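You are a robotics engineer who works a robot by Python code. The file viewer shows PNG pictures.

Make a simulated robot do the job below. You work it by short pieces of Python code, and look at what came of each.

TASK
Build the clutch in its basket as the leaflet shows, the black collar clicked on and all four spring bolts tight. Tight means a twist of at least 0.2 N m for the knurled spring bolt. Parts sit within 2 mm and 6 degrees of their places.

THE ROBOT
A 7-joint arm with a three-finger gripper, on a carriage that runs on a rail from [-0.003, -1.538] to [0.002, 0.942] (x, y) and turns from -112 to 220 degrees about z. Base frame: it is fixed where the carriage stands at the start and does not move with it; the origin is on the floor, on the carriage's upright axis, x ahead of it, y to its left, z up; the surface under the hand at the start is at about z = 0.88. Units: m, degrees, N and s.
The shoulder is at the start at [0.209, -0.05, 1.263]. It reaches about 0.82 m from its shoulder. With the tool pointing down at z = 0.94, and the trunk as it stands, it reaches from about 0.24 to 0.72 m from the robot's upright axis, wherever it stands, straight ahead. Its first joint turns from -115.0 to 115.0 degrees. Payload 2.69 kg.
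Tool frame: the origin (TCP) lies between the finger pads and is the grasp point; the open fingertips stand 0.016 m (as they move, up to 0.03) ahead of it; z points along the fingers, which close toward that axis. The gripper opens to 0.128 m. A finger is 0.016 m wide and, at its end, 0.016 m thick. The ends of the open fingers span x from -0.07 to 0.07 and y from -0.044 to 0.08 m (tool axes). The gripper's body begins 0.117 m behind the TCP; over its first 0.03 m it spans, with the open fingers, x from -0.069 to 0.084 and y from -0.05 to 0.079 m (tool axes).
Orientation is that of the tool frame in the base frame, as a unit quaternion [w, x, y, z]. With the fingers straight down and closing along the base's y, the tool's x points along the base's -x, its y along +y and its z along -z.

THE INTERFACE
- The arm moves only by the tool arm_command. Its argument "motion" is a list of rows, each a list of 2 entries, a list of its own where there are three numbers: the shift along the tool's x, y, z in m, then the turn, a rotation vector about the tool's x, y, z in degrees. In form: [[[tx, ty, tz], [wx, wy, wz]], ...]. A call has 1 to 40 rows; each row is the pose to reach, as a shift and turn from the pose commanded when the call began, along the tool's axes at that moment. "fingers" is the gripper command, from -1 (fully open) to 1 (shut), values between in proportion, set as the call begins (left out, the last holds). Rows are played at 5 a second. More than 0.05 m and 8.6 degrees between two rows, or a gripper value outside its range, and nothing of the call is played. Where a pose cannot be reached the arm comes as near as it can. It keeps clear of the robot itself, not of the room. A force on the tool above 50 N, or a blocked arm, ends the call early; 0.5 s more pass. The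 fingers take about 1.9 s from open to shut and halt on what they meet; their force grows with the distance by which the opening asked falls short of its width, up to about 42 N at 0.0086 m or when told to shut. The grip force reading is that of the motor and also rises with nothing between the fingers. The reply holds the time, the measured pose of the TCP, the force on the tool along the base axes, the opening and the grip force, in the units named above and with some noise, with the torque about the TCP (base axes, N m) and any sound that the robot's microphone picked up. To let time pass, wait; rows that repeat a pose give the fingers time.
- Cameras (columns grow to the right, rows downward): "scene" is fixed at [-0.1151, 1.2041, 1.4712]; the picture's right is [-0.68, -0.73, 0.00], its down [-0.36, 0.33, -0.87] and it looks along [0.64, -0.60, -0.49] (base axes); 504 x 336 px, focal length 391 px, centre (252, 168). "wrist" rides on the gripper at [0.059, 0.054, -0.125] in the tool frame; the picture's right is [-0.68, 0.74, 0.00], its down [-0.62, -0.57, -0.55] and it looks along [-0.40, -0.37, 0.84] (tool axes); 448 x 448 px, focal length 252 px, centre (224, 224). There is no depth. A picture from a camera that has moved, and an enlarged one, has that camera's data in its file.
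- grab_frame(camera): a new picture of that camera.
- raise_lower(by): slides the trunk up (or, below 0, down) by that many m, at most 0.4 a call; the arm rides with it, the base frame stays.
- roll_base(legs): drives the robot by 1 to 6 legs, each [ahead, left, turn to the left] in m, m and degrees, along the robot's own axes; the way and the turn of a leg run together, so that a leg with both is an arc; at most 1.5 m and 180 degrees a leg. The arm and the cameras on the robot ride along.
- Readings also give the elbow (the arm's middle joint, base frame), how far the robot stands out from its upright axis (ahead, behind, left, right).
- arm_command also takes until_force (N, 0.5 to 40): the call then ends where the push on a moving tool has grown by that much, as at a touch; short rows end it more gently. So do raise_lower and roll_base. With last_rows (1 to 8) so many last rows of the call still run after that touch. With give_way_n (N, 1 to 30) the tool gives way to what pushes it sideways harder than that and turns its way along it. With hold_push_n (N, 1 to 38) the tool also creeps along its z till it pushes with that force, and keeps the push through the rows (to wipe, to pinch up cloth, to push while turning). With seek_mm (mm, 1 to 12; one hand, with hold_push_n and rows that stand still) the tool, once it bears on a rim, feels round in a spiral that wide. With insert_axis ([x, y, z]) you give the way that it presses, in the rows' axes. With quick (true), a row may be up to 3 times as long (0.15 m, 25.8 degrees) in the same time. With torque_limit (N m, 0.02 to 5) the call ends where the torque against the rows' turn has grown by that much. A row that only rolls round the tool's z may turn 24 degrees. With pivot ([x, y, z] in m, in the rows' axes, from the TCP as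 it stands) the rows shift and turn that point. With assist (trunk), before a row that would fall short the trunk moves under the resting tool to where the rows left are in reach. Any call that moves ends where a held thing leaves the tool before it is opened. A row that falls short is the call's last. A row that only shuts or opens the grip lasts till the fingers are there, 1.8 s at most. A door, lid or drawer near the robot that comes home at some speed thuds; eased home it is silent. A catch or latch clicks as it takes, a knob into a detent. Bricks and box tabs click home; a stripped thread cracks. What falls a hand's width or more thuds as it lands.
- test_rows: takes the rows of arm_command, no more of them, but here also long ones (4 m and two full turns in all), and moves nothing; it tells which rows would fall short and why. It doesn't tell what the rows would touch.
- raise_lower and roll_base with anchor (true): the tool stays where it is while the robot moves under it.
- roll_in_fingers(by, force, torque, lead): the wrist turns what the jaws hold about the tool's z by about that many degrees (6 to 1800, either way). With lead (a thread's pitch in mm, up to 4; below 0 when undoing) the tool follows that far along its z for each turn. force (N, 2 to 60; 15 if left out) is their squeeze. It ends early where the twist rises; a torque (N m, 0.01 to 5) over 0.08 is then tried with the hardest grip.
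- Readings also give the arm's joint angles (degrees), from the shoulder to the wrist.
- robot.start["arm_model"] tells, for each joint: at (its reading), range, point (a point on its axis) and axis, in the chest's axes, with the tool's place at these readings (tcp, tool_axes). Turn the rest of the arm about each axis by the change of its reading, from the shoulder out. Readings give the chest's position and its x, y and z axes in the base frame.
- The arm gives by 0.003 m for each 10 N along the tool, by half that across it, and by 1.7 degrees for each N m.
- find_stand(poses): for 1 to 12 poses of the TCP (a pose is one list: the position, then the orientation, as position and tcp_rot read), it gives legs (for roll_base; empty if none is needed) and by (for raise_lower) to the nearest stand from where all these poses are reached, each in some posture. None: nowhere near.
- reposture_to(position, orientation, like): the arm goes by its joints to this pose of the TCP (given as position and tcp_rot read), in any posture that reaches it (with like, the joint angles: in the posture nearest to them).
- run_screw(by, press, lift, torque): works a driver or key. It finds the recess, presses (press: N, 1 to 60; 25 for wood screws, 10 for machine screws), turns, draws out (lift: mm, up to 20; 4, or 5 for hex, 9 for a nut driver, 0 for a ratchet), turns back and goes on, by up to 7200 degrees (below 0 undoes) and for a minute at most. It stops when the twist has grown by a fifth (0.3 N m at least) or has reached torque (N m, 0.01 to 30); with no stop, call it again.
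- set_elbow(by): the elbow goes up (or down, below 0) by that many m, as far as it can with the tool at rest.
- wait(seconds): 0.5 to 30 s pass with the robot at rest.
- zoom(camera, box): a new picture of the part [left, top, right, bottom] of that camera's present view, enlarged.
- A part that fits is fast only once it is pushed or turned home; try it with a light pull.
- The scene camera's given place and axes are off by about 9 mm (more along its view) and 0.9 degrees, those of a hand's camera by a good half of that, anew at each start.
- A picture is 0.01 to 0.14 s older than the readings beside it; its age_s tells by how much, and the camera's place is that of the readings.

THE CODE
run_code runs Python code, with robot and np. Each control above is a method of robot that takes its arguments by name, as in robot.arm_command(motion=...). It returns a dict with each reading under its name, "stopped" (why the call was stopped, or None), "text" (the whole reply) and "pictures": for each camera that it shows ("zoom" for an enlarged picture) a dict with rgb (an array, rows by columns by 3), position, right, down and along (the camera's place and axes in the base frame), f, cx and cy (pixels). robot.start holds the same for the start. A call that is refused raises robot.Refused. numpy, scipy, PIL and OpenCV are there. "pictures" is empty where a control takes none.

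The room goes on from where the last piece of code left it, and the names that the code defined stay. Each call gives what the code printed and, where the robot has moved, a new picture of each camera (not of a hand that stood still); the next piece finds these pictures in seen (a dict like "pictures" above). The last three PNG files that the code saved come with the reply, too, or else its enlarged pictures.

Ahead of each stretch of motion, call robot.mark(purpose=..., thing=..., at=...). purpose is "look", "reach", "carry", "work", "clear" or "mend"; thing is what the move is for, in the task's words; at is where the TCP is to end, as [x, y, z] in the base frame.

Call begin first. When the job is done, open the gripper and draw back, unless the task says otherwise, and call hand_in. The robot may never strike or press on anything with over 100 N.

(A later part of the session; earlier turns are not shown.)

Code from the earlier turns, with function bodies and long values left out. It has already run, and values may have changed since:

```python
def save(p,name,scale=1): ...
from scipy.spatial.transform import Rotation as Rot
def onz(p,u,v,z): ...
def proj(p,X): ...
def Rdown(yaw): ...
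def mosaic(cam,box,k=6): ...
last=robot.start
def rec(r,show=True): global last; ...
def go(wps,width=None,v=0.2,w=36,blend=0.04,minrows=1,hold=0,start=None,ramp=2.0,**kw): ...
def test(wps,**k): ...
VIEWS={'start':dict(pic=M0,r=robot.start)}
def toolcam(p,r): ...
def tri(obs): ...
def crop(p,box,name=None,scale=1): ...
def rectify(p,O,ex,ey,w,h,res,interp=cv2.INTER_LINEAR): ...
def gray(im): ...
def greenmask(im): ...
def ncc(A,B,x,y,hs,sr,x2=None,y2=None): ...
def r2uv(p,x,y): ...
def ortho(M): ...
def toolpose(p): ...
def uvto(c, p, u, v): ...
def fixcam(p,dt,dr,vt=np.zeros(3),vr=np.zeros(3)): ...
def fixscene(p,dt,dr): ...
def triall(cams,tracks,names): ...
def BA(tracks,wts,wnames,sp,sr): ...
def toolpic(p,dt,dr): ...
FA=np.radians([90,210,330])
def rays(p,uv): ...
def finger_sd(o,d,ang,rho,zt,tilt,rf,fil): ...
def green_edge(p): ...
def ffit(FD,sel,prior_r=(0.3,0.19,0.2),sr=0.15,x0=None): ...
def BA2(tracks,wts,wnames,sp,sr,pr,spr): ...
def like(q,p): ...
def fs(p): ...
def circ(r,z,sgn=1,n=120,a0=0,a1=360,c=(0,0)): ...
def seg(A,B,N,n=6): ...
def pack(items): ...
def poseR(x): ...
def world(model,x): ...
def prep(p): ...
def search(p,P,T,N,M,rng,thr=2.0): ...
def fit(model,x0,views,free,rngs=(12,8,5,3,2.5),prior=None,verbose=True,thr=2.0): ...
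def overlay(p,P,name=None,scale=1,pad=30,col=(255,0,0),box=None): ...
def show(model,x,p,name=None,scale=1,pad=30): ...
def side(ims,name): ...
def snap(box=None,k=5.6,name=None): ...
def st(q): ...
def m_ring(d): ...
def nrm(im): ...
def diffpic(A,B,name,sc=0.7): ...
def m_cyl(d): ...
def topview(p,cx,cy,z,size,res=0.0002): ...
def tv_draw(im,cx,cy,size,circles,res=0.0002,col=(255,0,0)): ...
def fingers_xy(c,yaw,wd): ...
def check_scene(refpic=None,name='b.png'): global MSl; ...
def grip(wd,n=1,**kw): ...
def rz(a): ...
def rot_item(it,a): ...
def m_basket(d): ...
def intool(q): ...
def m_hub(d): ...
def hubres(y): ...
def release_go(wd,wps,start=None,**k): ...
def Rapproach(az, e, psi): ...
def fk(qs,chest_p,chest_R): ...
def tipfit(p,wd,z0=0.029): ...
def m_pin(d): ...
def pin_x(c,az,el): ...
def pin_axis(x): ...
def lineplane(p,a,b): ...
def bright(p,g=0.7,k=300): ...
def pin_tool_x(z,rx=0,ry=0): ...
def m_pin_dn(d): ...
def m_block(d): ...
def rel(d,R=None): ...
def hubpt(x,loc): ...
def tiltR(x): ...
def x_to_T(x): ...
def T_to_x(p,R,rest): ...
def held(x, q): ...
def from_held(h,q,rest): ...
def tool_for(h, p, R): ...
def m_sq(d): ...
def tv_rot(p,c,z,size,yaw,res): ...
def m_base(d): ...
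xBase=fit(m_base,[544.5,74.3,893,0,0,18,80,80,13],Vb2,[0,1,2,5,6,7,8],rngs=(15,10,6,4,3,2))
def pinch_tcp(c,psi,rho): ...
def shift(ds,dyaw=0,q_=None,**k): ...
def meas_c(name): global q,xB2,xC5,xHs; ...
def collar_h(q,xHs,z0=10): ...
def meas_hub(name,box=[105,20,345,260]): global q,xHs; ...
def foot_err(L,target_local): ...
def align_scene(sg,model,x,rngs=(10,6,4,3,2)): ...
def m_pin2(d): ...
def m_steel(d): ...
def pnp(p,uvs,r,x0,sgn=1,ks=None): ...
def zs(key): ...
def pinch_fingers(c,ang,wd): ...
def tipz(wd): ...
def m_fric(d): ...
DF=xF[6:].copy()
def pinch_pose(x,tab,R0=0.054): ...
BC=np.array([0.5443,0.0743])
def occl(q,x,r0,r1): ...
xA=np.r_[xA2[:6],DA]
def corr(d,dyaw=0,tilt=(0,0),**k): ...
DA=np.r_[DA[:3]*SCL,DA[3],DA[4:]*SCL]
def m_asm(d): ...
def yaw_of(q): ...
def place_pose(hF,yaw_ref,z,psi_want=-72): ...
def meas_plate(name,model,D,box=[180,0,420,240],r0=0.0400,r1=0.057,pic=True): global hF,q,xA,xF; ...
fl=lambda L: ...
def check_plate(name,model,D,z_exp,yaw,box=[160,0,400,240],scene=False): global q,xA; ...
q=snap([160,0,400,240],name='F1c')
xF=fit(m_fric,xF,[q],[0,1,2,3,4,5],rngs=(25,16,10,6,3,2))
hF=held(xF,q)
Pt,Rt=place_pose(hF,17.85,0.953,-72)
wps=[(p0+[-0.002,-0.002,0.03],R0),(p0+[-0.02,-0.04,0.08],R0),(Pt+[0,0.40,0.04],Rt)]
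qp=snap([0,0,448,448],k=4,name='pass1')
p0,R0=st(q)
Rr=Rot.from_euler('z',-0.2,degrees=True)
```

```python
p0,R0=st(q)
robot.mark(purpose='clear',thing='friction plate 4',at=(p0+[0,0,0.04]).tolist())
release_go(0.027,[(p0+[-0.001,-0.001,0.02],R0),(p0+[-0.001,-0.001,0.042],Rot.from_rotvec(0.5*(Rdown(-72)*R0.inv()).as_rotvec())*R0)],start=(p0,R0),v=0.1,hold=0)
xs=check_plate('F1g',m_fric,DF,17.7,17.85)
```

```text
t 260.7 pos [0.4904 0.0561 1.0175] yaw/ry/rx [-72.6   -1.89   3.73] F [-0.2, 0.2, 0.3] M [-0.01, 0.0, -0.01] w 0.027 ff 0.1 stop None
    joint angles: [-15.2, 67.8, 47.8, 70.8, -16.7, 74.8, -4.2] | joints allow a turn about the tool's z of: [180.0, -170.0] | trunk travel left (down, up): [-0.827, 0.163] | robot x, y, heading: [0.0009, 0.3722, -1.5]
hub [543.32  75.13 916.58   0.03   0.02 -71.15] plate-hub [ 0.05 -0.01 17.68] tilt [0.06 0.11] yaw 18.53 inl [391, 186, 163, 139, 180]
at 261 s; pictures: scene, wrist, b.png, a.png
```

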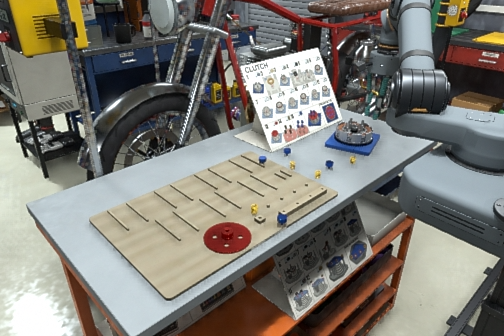

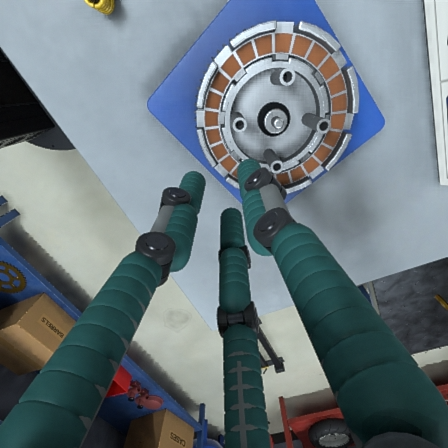

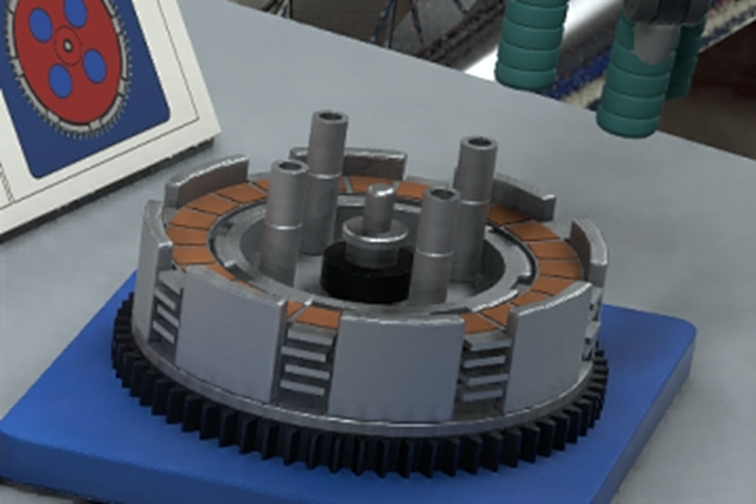

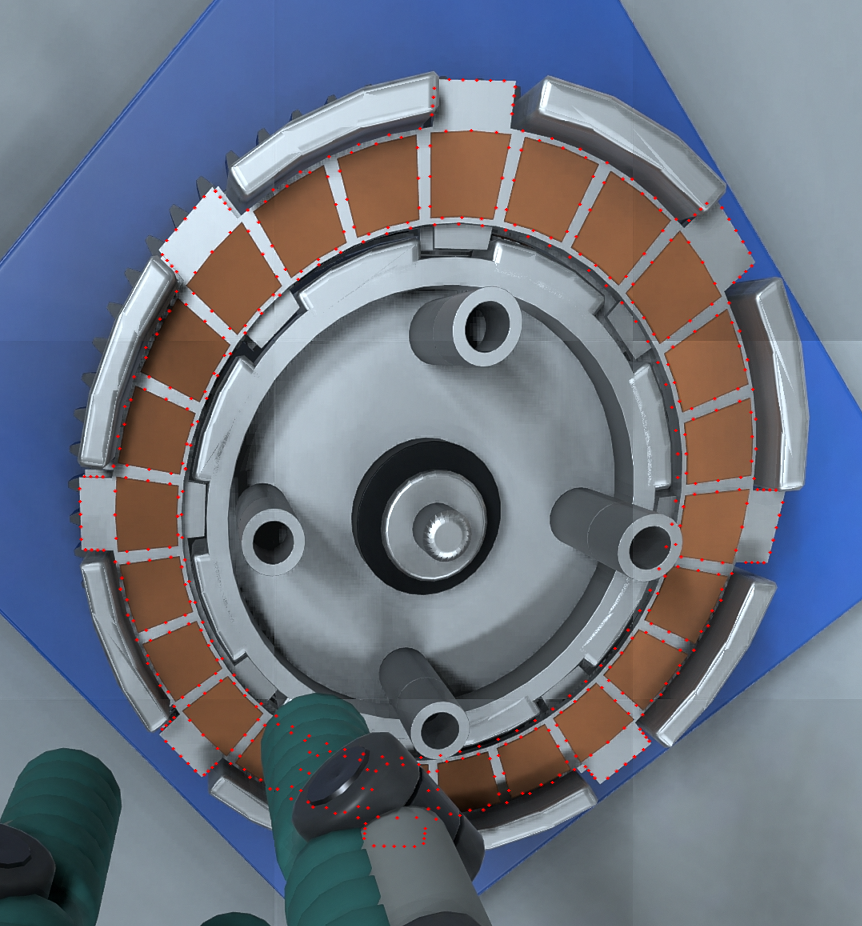

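```python
sg=fs(mosaic('scene',[190,205,274,261],6)); save(sg,'a.png',2); VIEWS['sred']=sg
p=VIEWS['h1']; uv=proj(p,np.array([[0.437,0.752,0.895]]))[0]; print(uv,p['rgb'].shape)
save(crop(p,[uv[0]-330,uv[1]-330,uv[0]+330,uv[1]+330]),'b.png',1.3)
L=mosaic('scene',[256,95,340,151],6); save(L,'c.png',2.5)
```

```text
[646.8182 435.986 ] (1344, 1344, 3)
at 261 s; pictures: a.png, b.png, c.png
```

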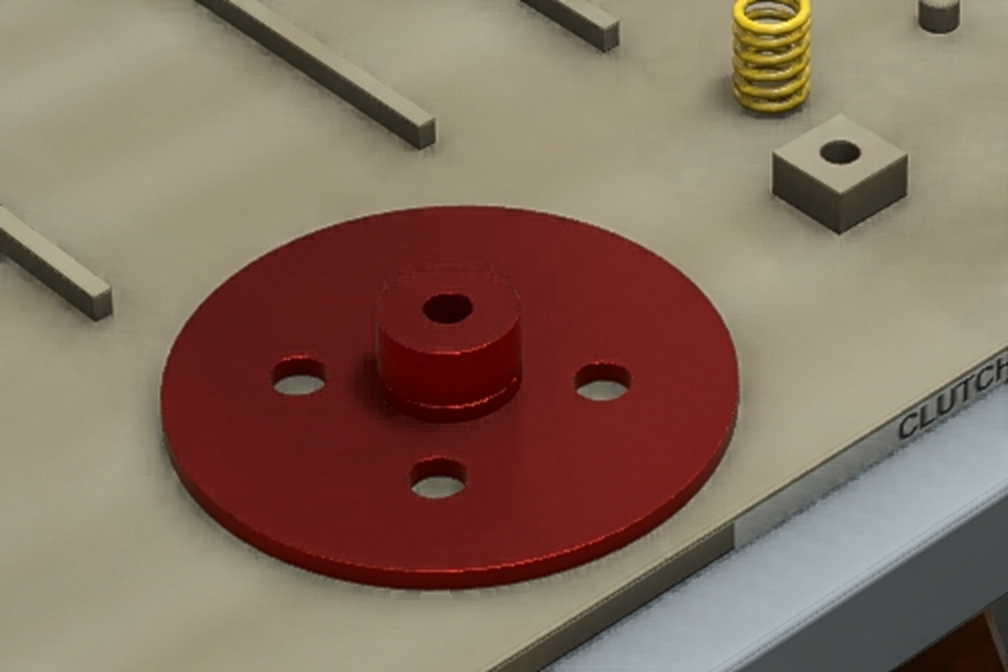

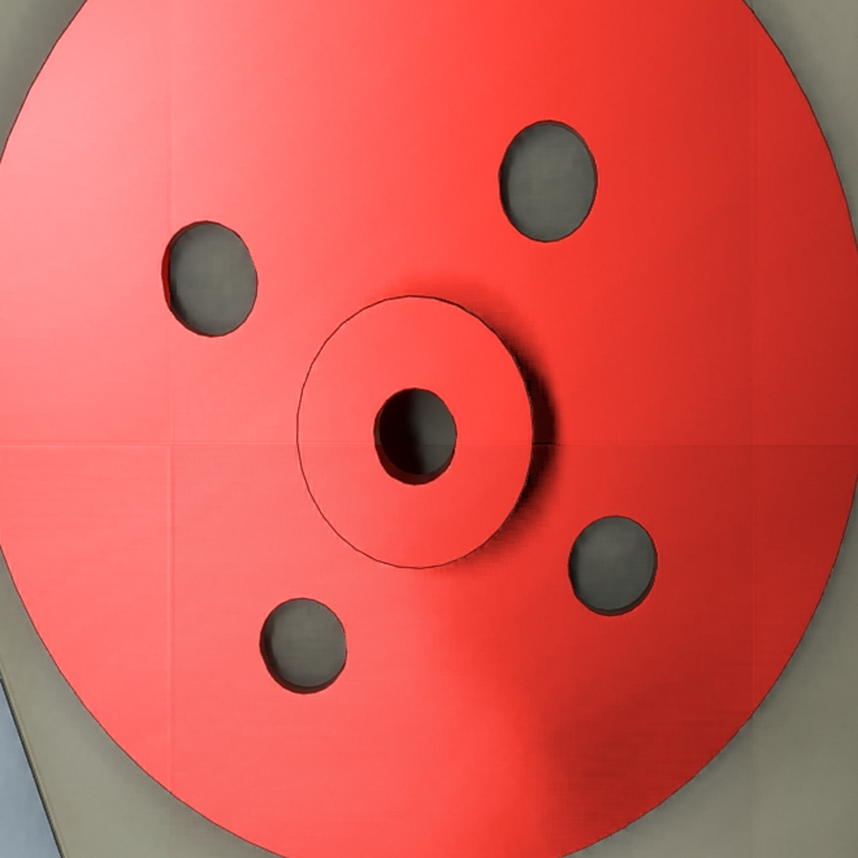

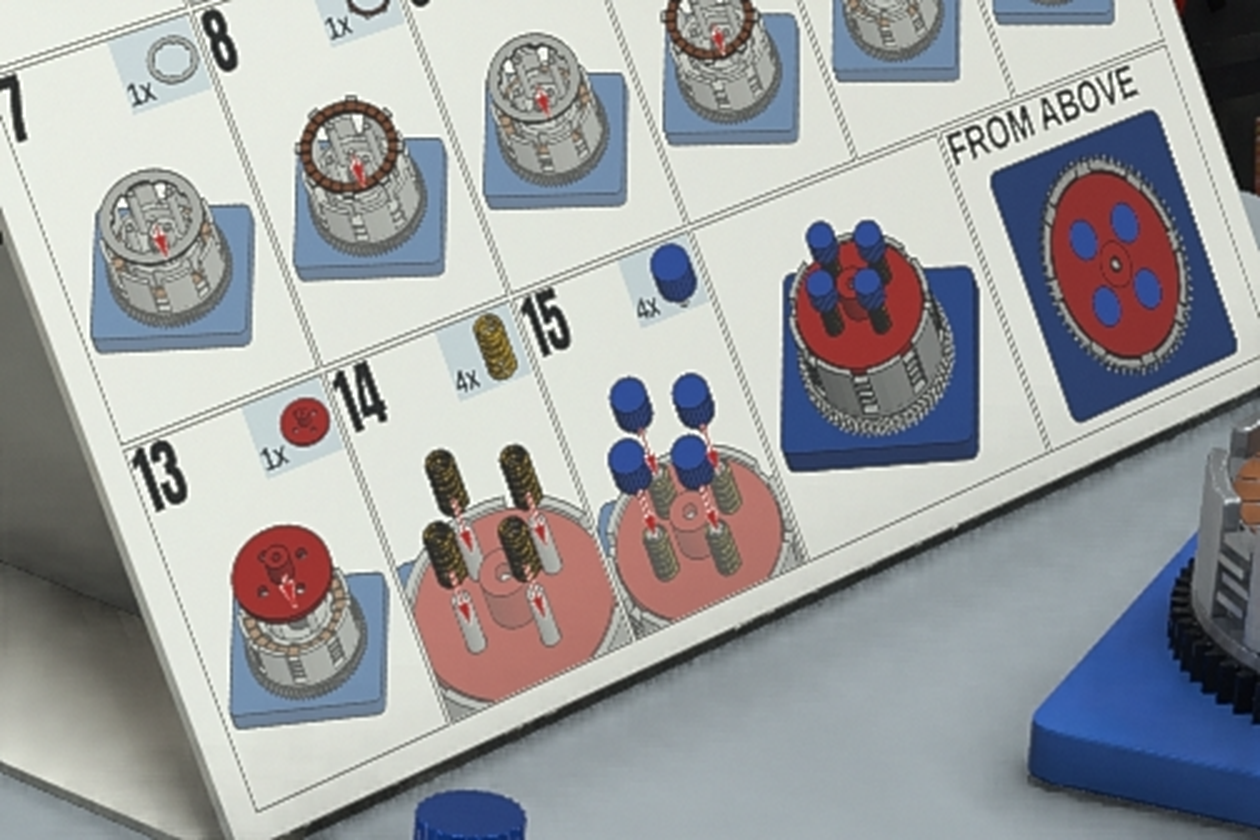

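```python
def m_red(d):
    ro,t,Rh,rh,rb,hb,rc=np.array(d[:7])*1e-3
    it=[circ(ro,0,1,120)+(0,),circ(ro,-t,1,120)+(1,),circ(rb,hb,1,48)+(0,),circ(rc,hb,-1,24)+(0,)]
    for k_ in range(4):
        c=(Rh*np.cos(k_*np.pi/2),Rh*np.sin(k_*np.pi/2)); it+=[circ(rh,0,-1,24,c=c)+(0,),circ(rh,-t,-1,24,c=c)+(1,)]
    return pack(it)
p=VIEWS['h1']
s=1.3; l,t_=round(uv[0]-330),round(uv[1]-330)
H=np.array([onz(p,l+u/s,t_+v/s,0.893) for u,v in ((548,181),(209,278),(303,645),(613,565))]); c=H.mean(0); print(H,c,np.degrees(np.arctan2(*(H-c).T[1::-1])),np.linalg.norm(H-c,axis=1))
yw=np.degrees(np.arctan2(*(H[0]-c)[1::-1]))
xR=np.r_[c*1e3,0,0,yw,55,3.5,29.3,5.6,13.5,16,4.7]
xR=fit(m_red,xR,[p],[0,1,5,6,8,9,10,12],rngs=(14,8,5,3,2))
xRs=fit(m_red,xR,[sg],[0,1,2,5,7,11],rngs=(12,8,5,3,2))
xR[7]=xRs[7]; xR[11]=xRs[11]
xR=fit(m_red,xR,[p],[0,1,2,5,6,9,10,12],rngs=(8,5,3,2))
show(m_red,xRs,sg,'a.png',scale=2,pad=20); show(m_red,xR,p,'b.png',scale=1,pad=20)
```

```text
[[0.4567 0.7733 0.893 ]
 [0.4148 0.7734 0.893 ]
 [0.4147 0.7316 0.893 ]
 [0.4566 0.7315 0.893 ]] [0.4357 0.7524 0.893 ] [  44.7664  134.8339 -135.2345  -45.0937] [0.0296 0.0296 0.0296 0.0296]
fit [435.72 752.25 893.     0.     0.    44.87  55.96   3.5   29.61   5.9   13.81  16.     4.96] 
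 +- [0.01 0.01 0.   0.   0.   0.04 0.02 0.   0.02 0.02 0.02 0.   0.04] n [319] inl 292 med 0.3
fit [437.08 750.96 893.22   0.     0.    45.06  55.96   4.44  29.61   5.9   13.81  17.01   4.96] 
 +- [0.43 0.35 0.44 0.   0.   0.18 0.   0.09 0.   0.   0.   0.12 0.  ] n [333] inl 308 med 0.23
fit [435.72 752.25 892.73   0.     0.    44.87  56.02   4.44  29.61   5.89  13.77  17.01   4.96] 
 +- [0.02 0.02 0.22 0.   0.   0.04 0.05 0.   0.   0.02 0.03 0.   0.03] n [322] inl 288 med 0.29
at 261 s; pictures: a.png, b.png
```

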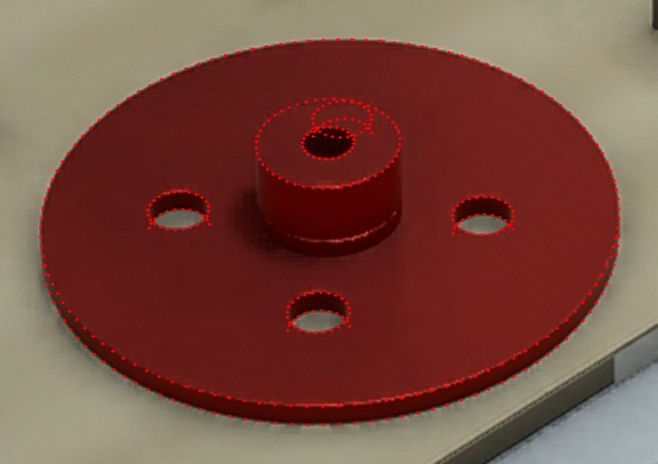

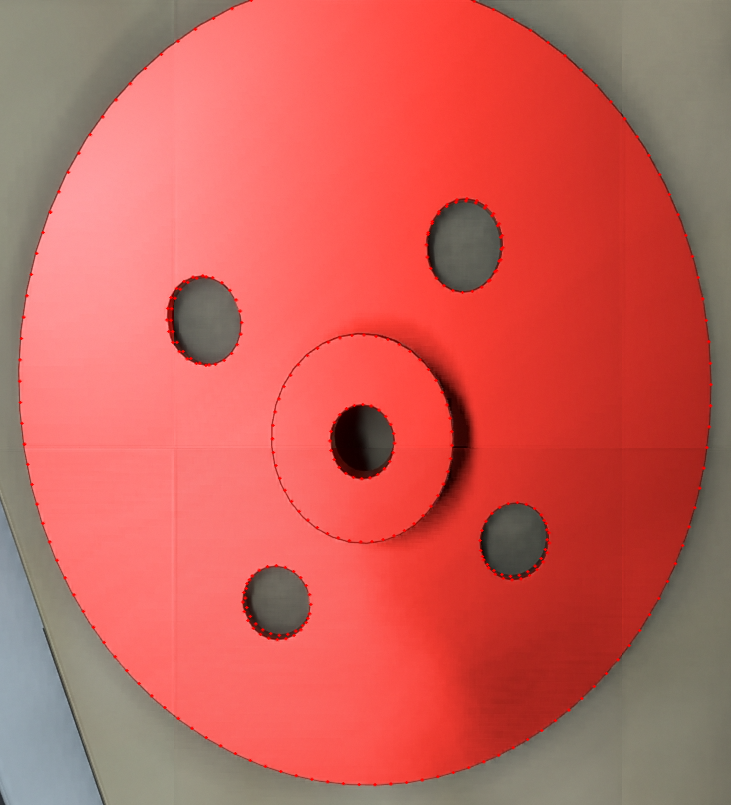

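```python
sc=29.28/29.61; DR=np.r_[56.0*sc,4.2,29.28,5.89*sc,13.77*sc,17.0,4.96*sc]
xR=np.r_[436.0,751.8,893.8,0,0,44.9,DR]
Ph=np.array([0.436,0.7518,0.958]); Rp=Rdown(-92)
robot.mark(purpose='reach',thing='red plate',at=[0.436,0.752,0.934])
wps=[(np.array([0.45,0.62,1.0]),Rdown(-88)),(Ph,Rp)]
t=test(wps); print(t)
if 'every row' in t:
    go(wps,width=0.040,v=0.24,hold=1,blend=0.08,ramp=3)
    q=snap([104,60,344,300],name='Ra')
    xF=fit(m_red,xR,[q],[0,1,2,3,4,5],rngs=(25,16,10,6,3,2)); show(m_red,xF,q,'a.png',scale=0.9,pad=100)
    print(q['pt'],yaw_of(q),last['elbow'],'cmd',Ph, 'centre-TCP',xF[:3]-q['pt']*1e3)
```

```text
every row is in reach
t 264.7 pos [0.4312 0.7529 0.9577] yaw/ry/rx [-91.94  -0.24   0.08] F [0.2, 0.7, 0.0] M [0.0, -0.02, -0.02] w 0.04 ff 0.0 stop None
    joint angles: [-89.2, 56.2, 47.9, 86.4, -14.0, 53.1, 109.4] | joints allow a turn about the tool's z of: [70.0, -300.0] | trunk travel left (down, up): [-0.827, 0.163] | robot x, y, heading: [0.0009, 0.3722, -1.5]
fit [436.2  753.16 895.58  -0.02   0.09  44.85  55.38   4.2   29.28   5.82  13.62  17.     4.9 ] 
 +- [0.02 0.02 0.06 0.07 0.07 0.05 0.   0.   0.   0.   0.   0.   0.  ] n [272] inl 221 med 0.32
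[0.4321 0.7524 0.9584] -91.92411128051855 [0.2672, 0.65, 1.3755] cmd [0.436  0.7518 0.958 ] centre-TCP [  4.0957   0.7124 -62.8098]
at 265 s; pictures: scene, wrist, a.png
```

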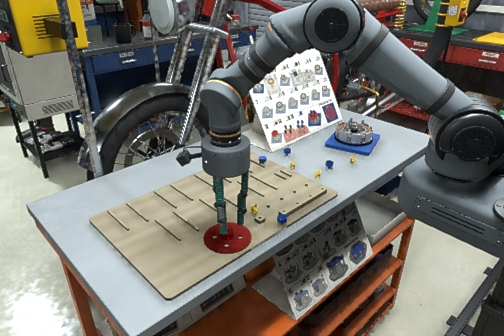

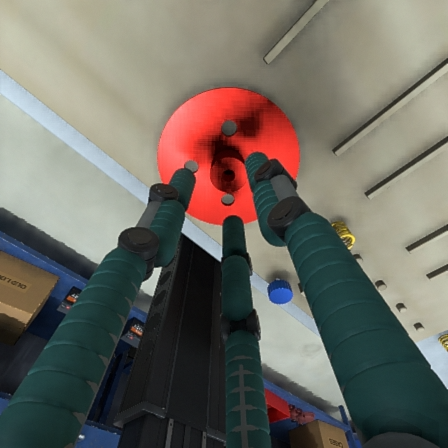

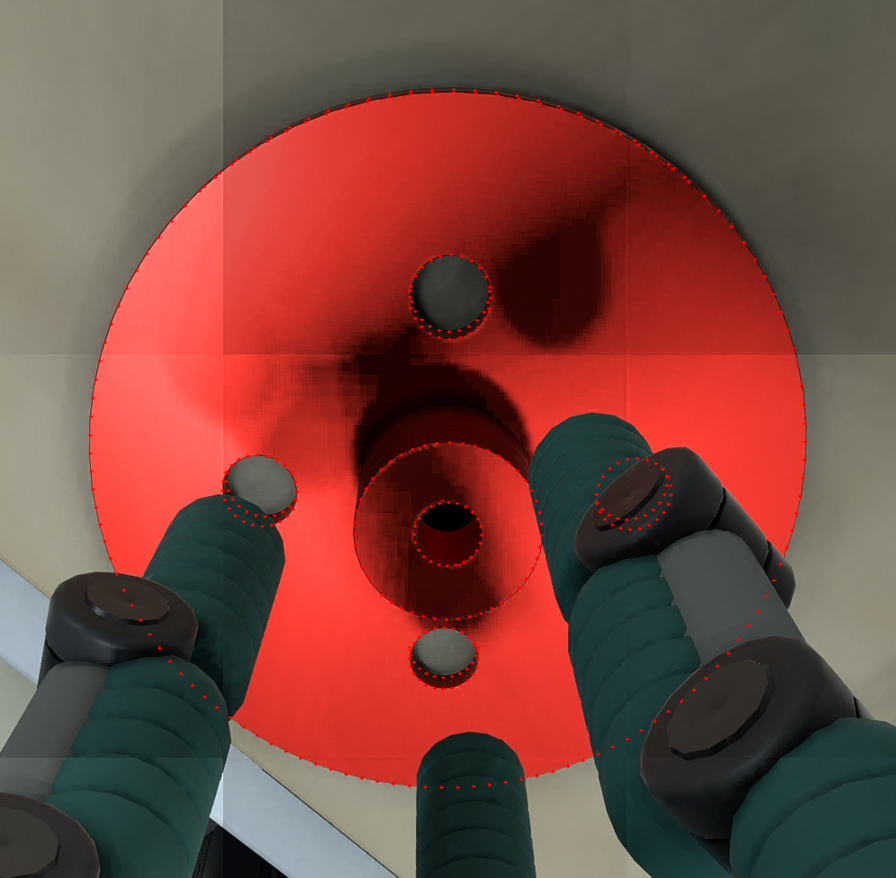

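```python
shift([(2.4,0.8,-11),(2.4,0.8,-24.3)],v=0.05,blend=0.01,hold=1,until_force=4)
q=snap([104,60,344,300],name='Rb')
xF=fit(m_red,xF,[q],[0,1,2,3,4,5],rngs=(25,16,10,6,3,2)); show(m_red,xF,q,'a.png',scale=0.7,pad=100)
print(q['pt'],'centre-TCP',xF[:3]-q['pt']*1e3)
```

```text
t 266.2 pos [0.4345 0.7512 0.9321] yaw/ry/rx [-91.94  -0.16   0.16] F [0.4, -1.0, -0.3] M [0.03, -0.02, 0.01] w 0.04 ff 0.1 stop None
    joint angles: [-89.2, 56.4, 51.5, 86.1, -12.8, 49.1, 110.2] | joints allow a turn about the tool's z of: [70.0, -300.0] | trunk travel left (down, up): [-0.827, 0.163] | robot x, y, heading: [0.0009, 0.3722, -1.5]
fit [436.34 752.32 894.77  -0.09   0.07  44.88  55.38   4.2   29.28   5.82  13.62  17.     4.9 ] 
 +- [0.02 0.02 0.05 0.07 0.06 0.07 0.   0.   0.   0.   0.   0.   0.  ] n [227] inl 178 med 0.4
[0.435  0.7515 0.9321] centre-TCP [  1.3747   0.7856 -37.3497]
at 266 s; pictures: scene, wrist, a.png
```

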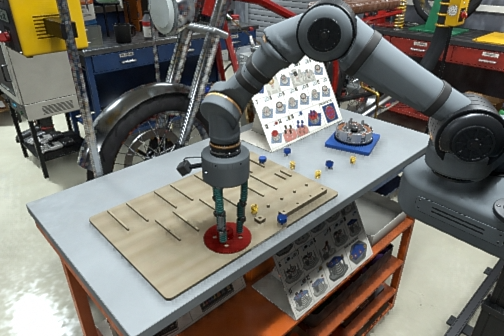

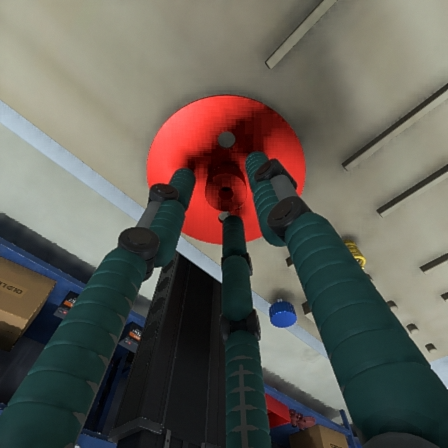

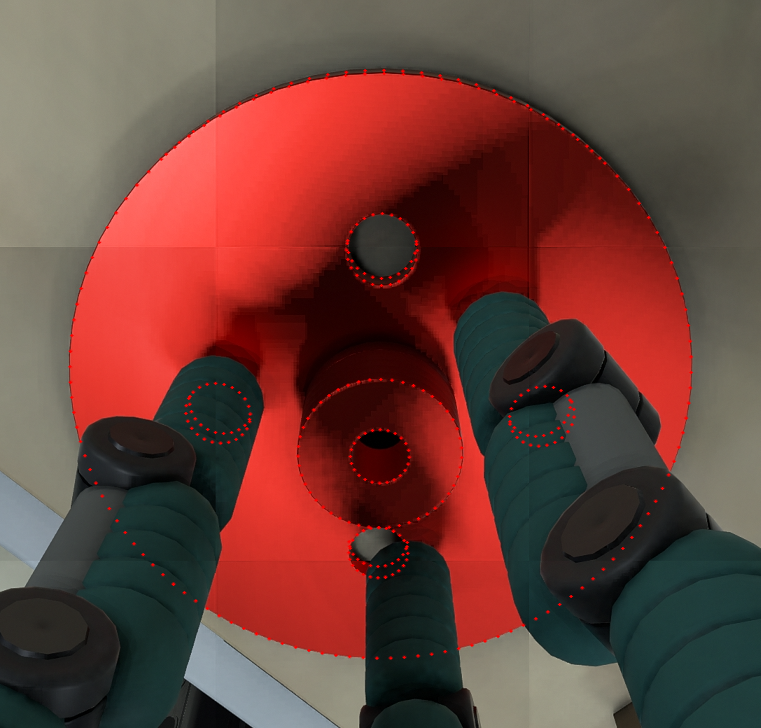

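```python
grip(0.019)
DR[1]=3.2
q=snap([104,60,344,300],name='Rc')
def hide_fingers(q,wd,extra=0.0015):
    # mask points whose line of sight passes through a finger (approx. cylinders along the tool axis)
    o=q['Rt'].T@(np.array(q['position'])-q['pt']); rc=wd/2+0.008
    def vis(P,uv):
        X=(P-q['pt'])@q['Rt']; ok=np.ones(len(P),bool)
        for zz in np.linspace(tipz(wd),-0.03,16):
            t=(zz-o[2])/(X[:,2]-o[2]); Y=o+t[:,None]*(X-o); rr=0.008+extra+(0.004 if zz<0.0 else 0); rcc=rc+max(0,-zz)*0.3
            for a in FA: ok&=~((t<1)&(np.hypot(Y[:,0]-rcc*np.cos(a),Y[:,1]-rcc*np.sin(a))<rr))
        return ok
    return vis
q['vis']=hide_fingers(q,last['width'])
xF=fit(m_red,np.r_[xF[:6],DR],[q],[0,1,2,3,4,5],rngs=(16,10,6,3,2)); hF=held(xF,q)
P=world(m_red,xF)[0]; overlay(q,P[q['vis'](P,None)],'a.png',scale=0.9,pad=100)
print(q['pt'],'centre-TCP',xF[:3]-q['pt']*1e3)
# where the base plate sits against the hub
p=VIEWS['F1g']; xA0=fit(m_asm,np.r_[BC*1e3,916.3,0,0,-71.1,DA],[p],[0,1,2,3,4,5],rngs=(25,18,12,8,5,3,2))
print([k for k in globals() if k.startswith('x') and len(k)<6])
```

```text
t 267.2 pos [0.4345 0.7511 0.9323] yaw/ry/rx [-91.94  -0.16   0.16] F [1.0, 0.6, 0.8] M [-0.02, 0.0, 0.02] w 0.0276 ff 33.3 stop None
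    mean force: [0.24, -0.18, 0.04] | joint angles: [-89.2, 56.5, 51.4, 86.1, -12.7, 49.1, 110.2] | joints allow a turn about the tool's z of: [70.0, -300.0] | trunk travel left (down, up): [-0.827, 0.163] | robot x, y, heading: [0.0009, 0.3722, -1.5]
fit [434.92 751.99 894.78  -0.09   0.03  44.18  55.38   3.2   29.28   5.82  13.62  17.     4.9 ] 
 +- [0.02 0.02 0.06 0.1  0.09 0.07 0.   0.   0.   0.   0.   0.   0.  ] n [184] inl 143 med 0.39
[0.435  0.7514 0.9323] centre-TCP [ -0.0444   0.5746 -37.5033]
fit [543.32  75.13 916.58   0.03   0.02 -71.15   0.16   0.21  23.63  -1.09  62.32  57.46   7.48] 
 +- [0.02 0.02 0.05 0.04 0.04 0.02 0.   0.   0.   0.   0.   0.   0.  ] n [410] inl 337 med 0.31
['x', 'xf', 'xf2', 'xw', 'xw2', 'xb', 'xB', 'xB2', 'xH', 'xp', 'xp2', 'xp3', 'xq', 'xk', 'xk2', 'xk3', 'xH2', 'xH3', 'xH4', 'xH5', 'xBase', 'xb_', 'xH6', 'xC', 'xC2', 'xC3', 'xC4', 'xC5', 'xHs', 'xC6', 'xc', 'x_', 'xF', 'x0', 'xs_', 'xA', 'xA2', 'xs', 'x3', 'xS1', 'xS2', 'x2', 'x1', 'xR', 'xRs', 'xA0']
at 267 s; pictures: scene, wrist, a.png
```

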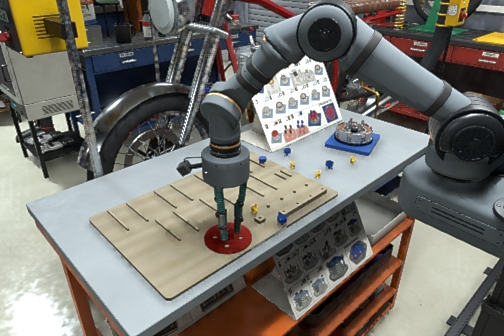

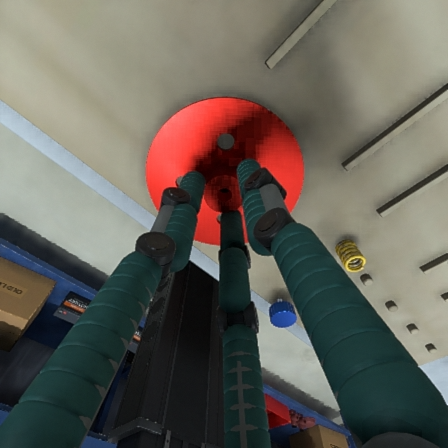

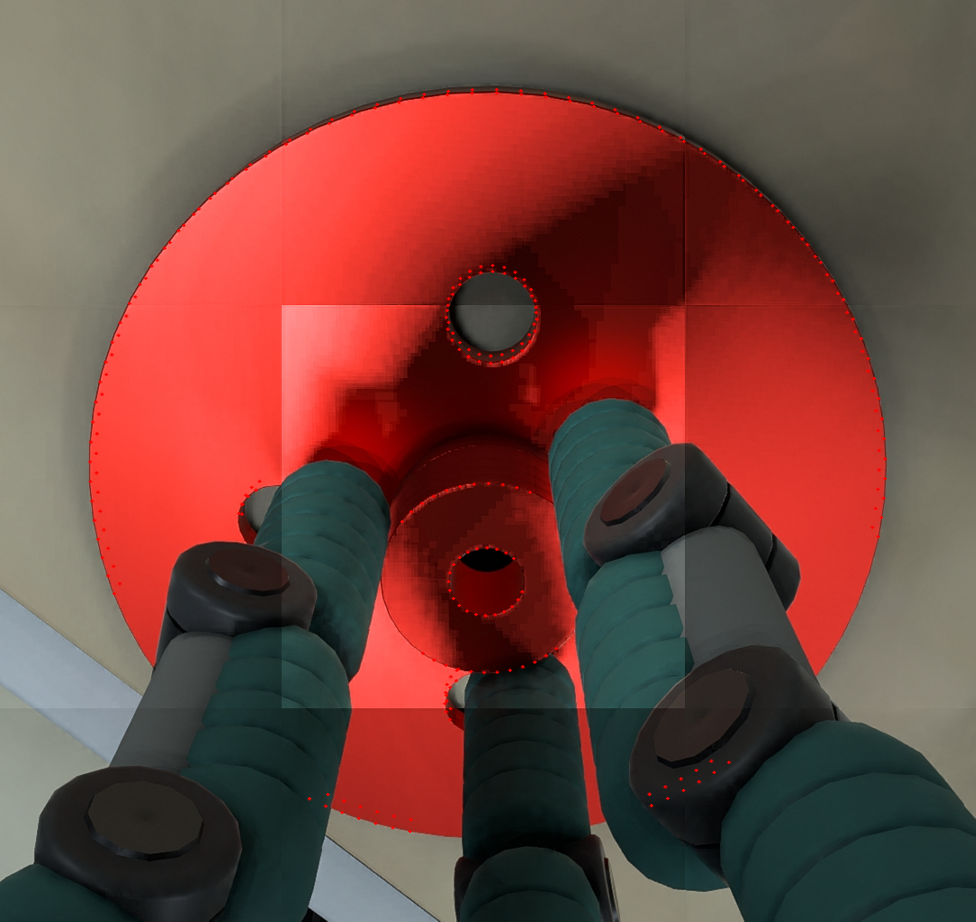

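```python
print(xBase)
p=VIEWS['F1g']
xb0=fit(m_base,xBase,[p],[0,1,2,5],rngs=(25,18,12,8,5,3,2))
show(m_base,xb0,p,'a.png',scale=0.7,pad=10)
for nm in ('S2g','F3g','S3g','F2g','S1k'):
    p=VIEWS[nm]; a_=fit(m_asm,np.r_[BC*1e3,916.3,0,0,-71.1,DA],[p],[0,1,2,3,4,5],rngs=(25,18,12,8,5,3,2),verbose=False)
    b_=fit(m_base,xb0,[p],[0,1,2,5],rngs=(25,18,12,8,5,3,2),verbose=False); print(nm,(b_[:3]-a_[:3]).round(2),round(b_[5]-a_[5],2))
print((xb0[:3]-xA0[:3]).round(2),xb0[5]-xA0[5])
```

```text
[544.3145  74.3677 896.5705   0.       0.      17.9356  77.6983  84.8184  14.9728]
fit [543.46  74.88 895.68   0.     0.    17.96  77.7   84.82  14.97] 
 +- [0.03 0.03 0.07 0.   0.   0.03 0.   0.   0.  ] n [88] inl 85 med 0.29
S2g [  0.23  -0.52 -21.01] 89.19
F3g [  0.19  -0.19 -20.85] 89.12
S3g [  0.07  -0.28 -20.77] 89.08
F2g [  0.35  -0.61 -20.73] 89.09
S1k [ -0.08  -0.24 -21.87] 88.54
[  0.14  -0.25 -20.9 ] 89.11635906965535
at 267 s; pictures: a.png
```

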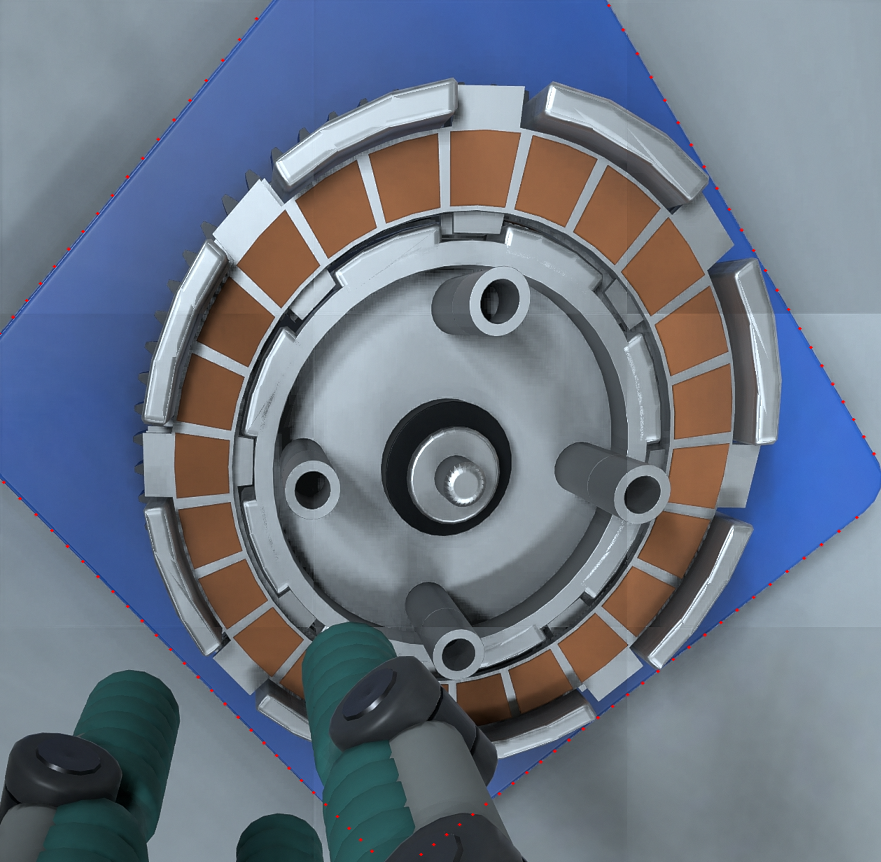

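```python
_A=m_asm(DA); _B=m_base(xb0[6:]); _R=rz(89.11); _o=rz(71.1)@np.array([0.15,-0.3,-20.85])*1e-3
_ALL=[np.vstack([_A[0],_B[0]@_R.T+_o]),np.vstack([_A[1],_B[1]@_R.T]),np.vstack([_A[2],_B[2]@_R.T]),np.r_[_A[3],_B[3]]]
def m_all(d): return _ALL
def meas_red(name):
    global q,xA,xF,hF
    q=snap([104,40,344,280],name=name); vf=hide_fingers(q,last['width']); q['vis']=vf
    xF=fit(m_red,from_held(hF,q,DR),[q],[0,1,2,3,4,5],rngs=(10,6,3,2),verbose=False); hF=held(xF,q)
    vo=occl(q,xF,0,0.0565); q['vis']=lambda P,uv: vf(P,uv)&vo(P,uv)
    xA=fit(m_all,np.r_[BC*1e3,916.5,0,0,-71.1],[q],[0,1,2,3,4,5],rngs=(30,20,12,8,5,3,2),prior={3:(0,0.1),4:(0,0.1)})
    P,T,N,M=world(m_all,xA); k=q['vis'](P,None); del q['vis']
    posts=np.array([xA[:3]+poseR(xA)@[29.28*np.cos(a),29.28*np.sin(a),47.24] for a in np.radians(45+90*np.arange(4))])
    print('plate',xF[:6].round(2),'hub-plate',(xA[:2]-xF[:2]).round(2),'dyaw',round((xA[5]+45-xF[5]+45)%90-45,2),'plate top over posts',round(xF[2]-posts[:,2].mean(),2))
    Pc=np.vstack([np.c_[circ(0.00493,0,1,24)[0]]+p_*1e-3 for p_ in posts])
    overlay(q,np.vstack([P[k],Pc]),'a.png',scale=0.9,box=[0,0,q['rgb'].shape[1],q['rgb'].shape[0]])
p0,R0=st(q)
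best=None
for k_ in range(4):
    Pt_,Rt_=tool_for(hF,[0.5438,0.0746,0.974],rz(63.9+90*k_)); y_=(Rt_*Rdown(0).inv()).as_euler('zyx',degrees=True)[0]
    if abs(y_+72)<45: Pt,Rt=Pt_,Rt_
print(Pt,(Rt*Rdown(0).inv()).as_euler('zyx',degrees=True))
robot.mark(purpose='carry',thing='red plate',at=(Pt+[0,0,-0.018]).tolist())
wps=[(p0+[0,0,0.03],R0),(p0+[0.01,-0.04,0.075],R0),(Pt+[0,0.0,0.03],Rt),(Pt,Rt)]
t=test(wps,start=(p0,R0)); print(t)
if 'every row' in t:
    go(wps,start=(p0,R0),v=0.22,blend=0.03,hold=1,ramp=4)
    meas_red('Rd')
```

```text
[0.544  0.074  1.0115] [-72.2048  -0.1113   0.3451]
every row is in reach
t 272.1 pos [0.5448 0.0727 1.0142] yaw/ry/rx [-72.02   0.05   0.32] F [0.3, 0.0, -1.4] M [-0.05, -0.02, -0.01] w 0.0276 ff 41.1 stop None
    joint angles: [-14.2, 57.9, 51.1, 65.3, -20.9, 75.3, 5.7] | joints allow a turn about the tool's z of: [190.0, -190.0] | trunk travel left (down, up): [-0.827, 0.163] | robot x, y, heading: [0.0009, 0.3722, -1.5]
fit [543.98  74.88 917.34  -0.02   0.07 -71.18] 
 +- [0.03 0.03 0.09 0.04 0.04 0.03] n [101] inl 78 med 0.29
plate [544.54  74.16 977.7    0.26   0.43  64.04] hub-plate [-0.56  0.71] dyaw -0.22 plate top over posts 13.12
at 272 s; pictures: scene, wrist, a.png
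```

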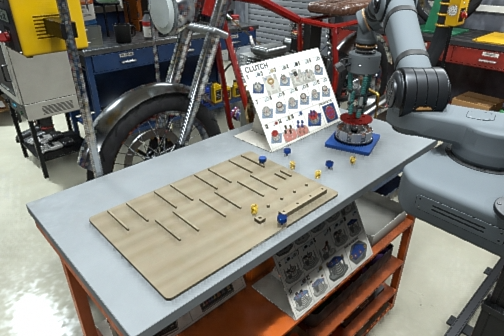

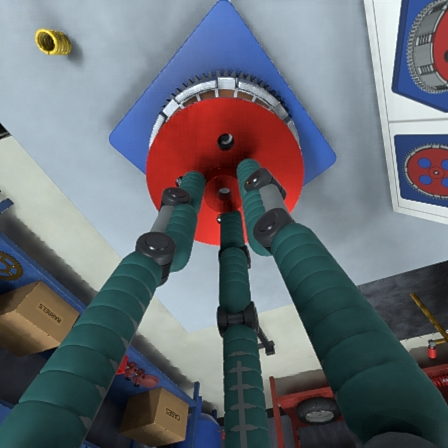

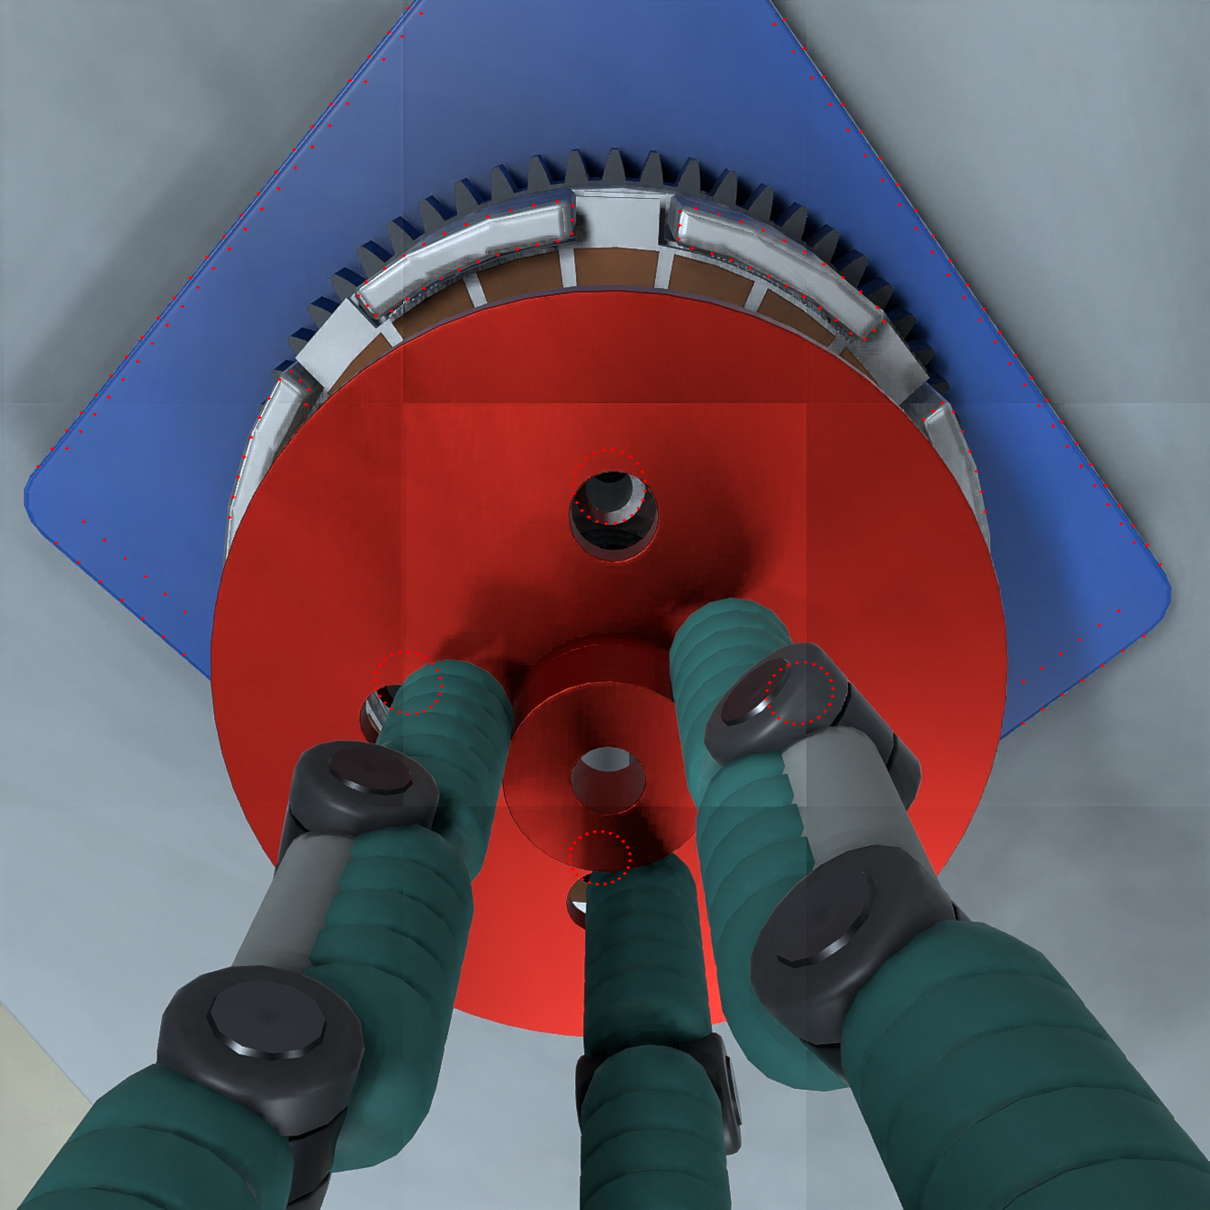

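```python
shift([(-0.2,0.2,-6),(-0.2,0.2,-18.5)],dyaw=-0.15,v=0.02,blend=0.003,hold=1,until_force=3)
meas_red('Re')
```

```text
t 273.6 pos [0.5458 0.0724 1.0053] yaw/ry/rx [-72.02   0.12   0.23] F [-0.9, 0.0, -1.2] M [0.02, 0.07, 0.02] w 0.0276 ff 41.6 stop stopped in row 5: the force on the tool changed by as much as was asked; the commanded pose now lies on the row's line, as far along as the tool got
    joint angles: [-14.5, 58.2, 52.0, 65.6, -20.4, 73.8, 6.2] | joints allow a turn about the tool's z of: [170.0, -190.0] | trunk travel left (down, up): [-0.83, 0.16] | robot x, y, heading: [0.0009, 0.3722, -1.5] | stopped in row 5: the force on the tool changed by as much as was asked; the commanded pose now lies on the row's line, as far along as the tool got
fit [544.01  74.16 916.37  -0.06   0.06 -71.18] 
 +- [0.03 0.02 0.08 0.04 0.04 0.03] n [102] inl 89 med 0.22
plate [544.89  74.25 967.93   0.17   0.44  63.98] hub-plate [-0.88 -0.09] dyaw -0.16 plate top over posts 4.32
at 274 s; pictures: scene, wrist, a.png
```

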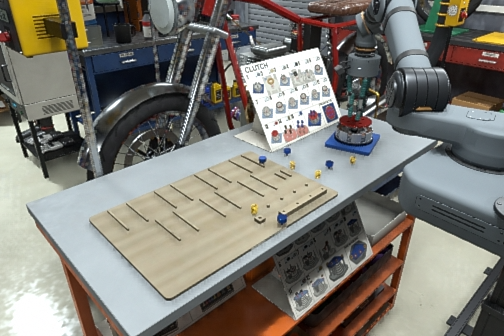

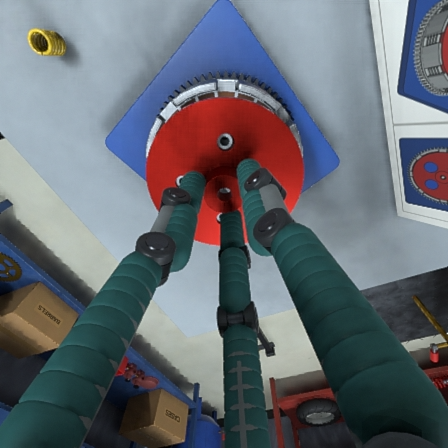

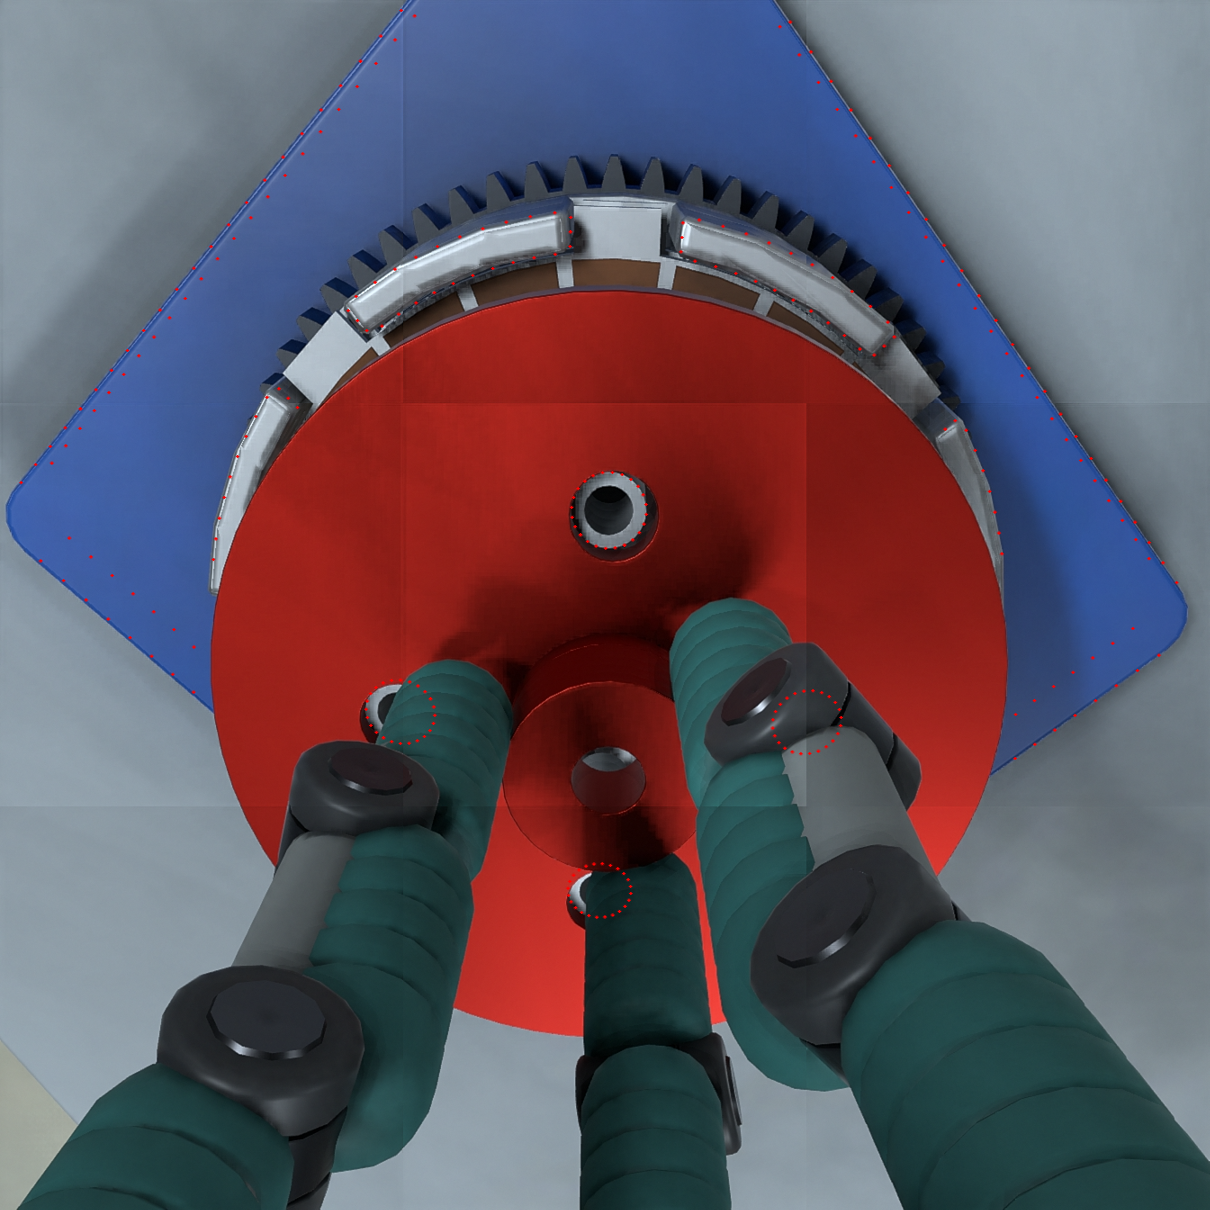

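```python
shift([(-0.9,0,0.5),(-0.9,0,-10.8)],dyaw=-0.1,v=0.012,blend=0.0003,hold=1,until_force=3)
meas_red('Rf')
```

```text
t 275.4 pos [0.5441 0.0739 0.9936] yaw/ry/rx [-72.59   0.12   0.23] F [0.2, -0.1, -2.4] M [0.0, 0.0, -0.01] w 0.0276 ff 41.2 stop None
    joint angles: [-15.1, 58.9, 53.2, 66.0, -19.7, 72.0, 7.2] | joints allow a turn about the tool's z of: [170.0, -190.0] | trunk travel left (down, up): [-0.83, 0.16] | robot x, y, heading: [0.0009, 0.3722, -1.5]
fit [544.05  74.75 916.21  -0.1    0.16 -71.25] 
 +- [0.02 0.02 0.07 0.03 0.02 0.03] n [154] inl 126 med 0.24
plate [544.19  74.8  956.88   0.17   0.41  63.49] hub-plate [-0.14 -0.05] dyaw 0.26 plate top over posts -6.57
at 275 s; pictures: scene, wrist, a.png
```

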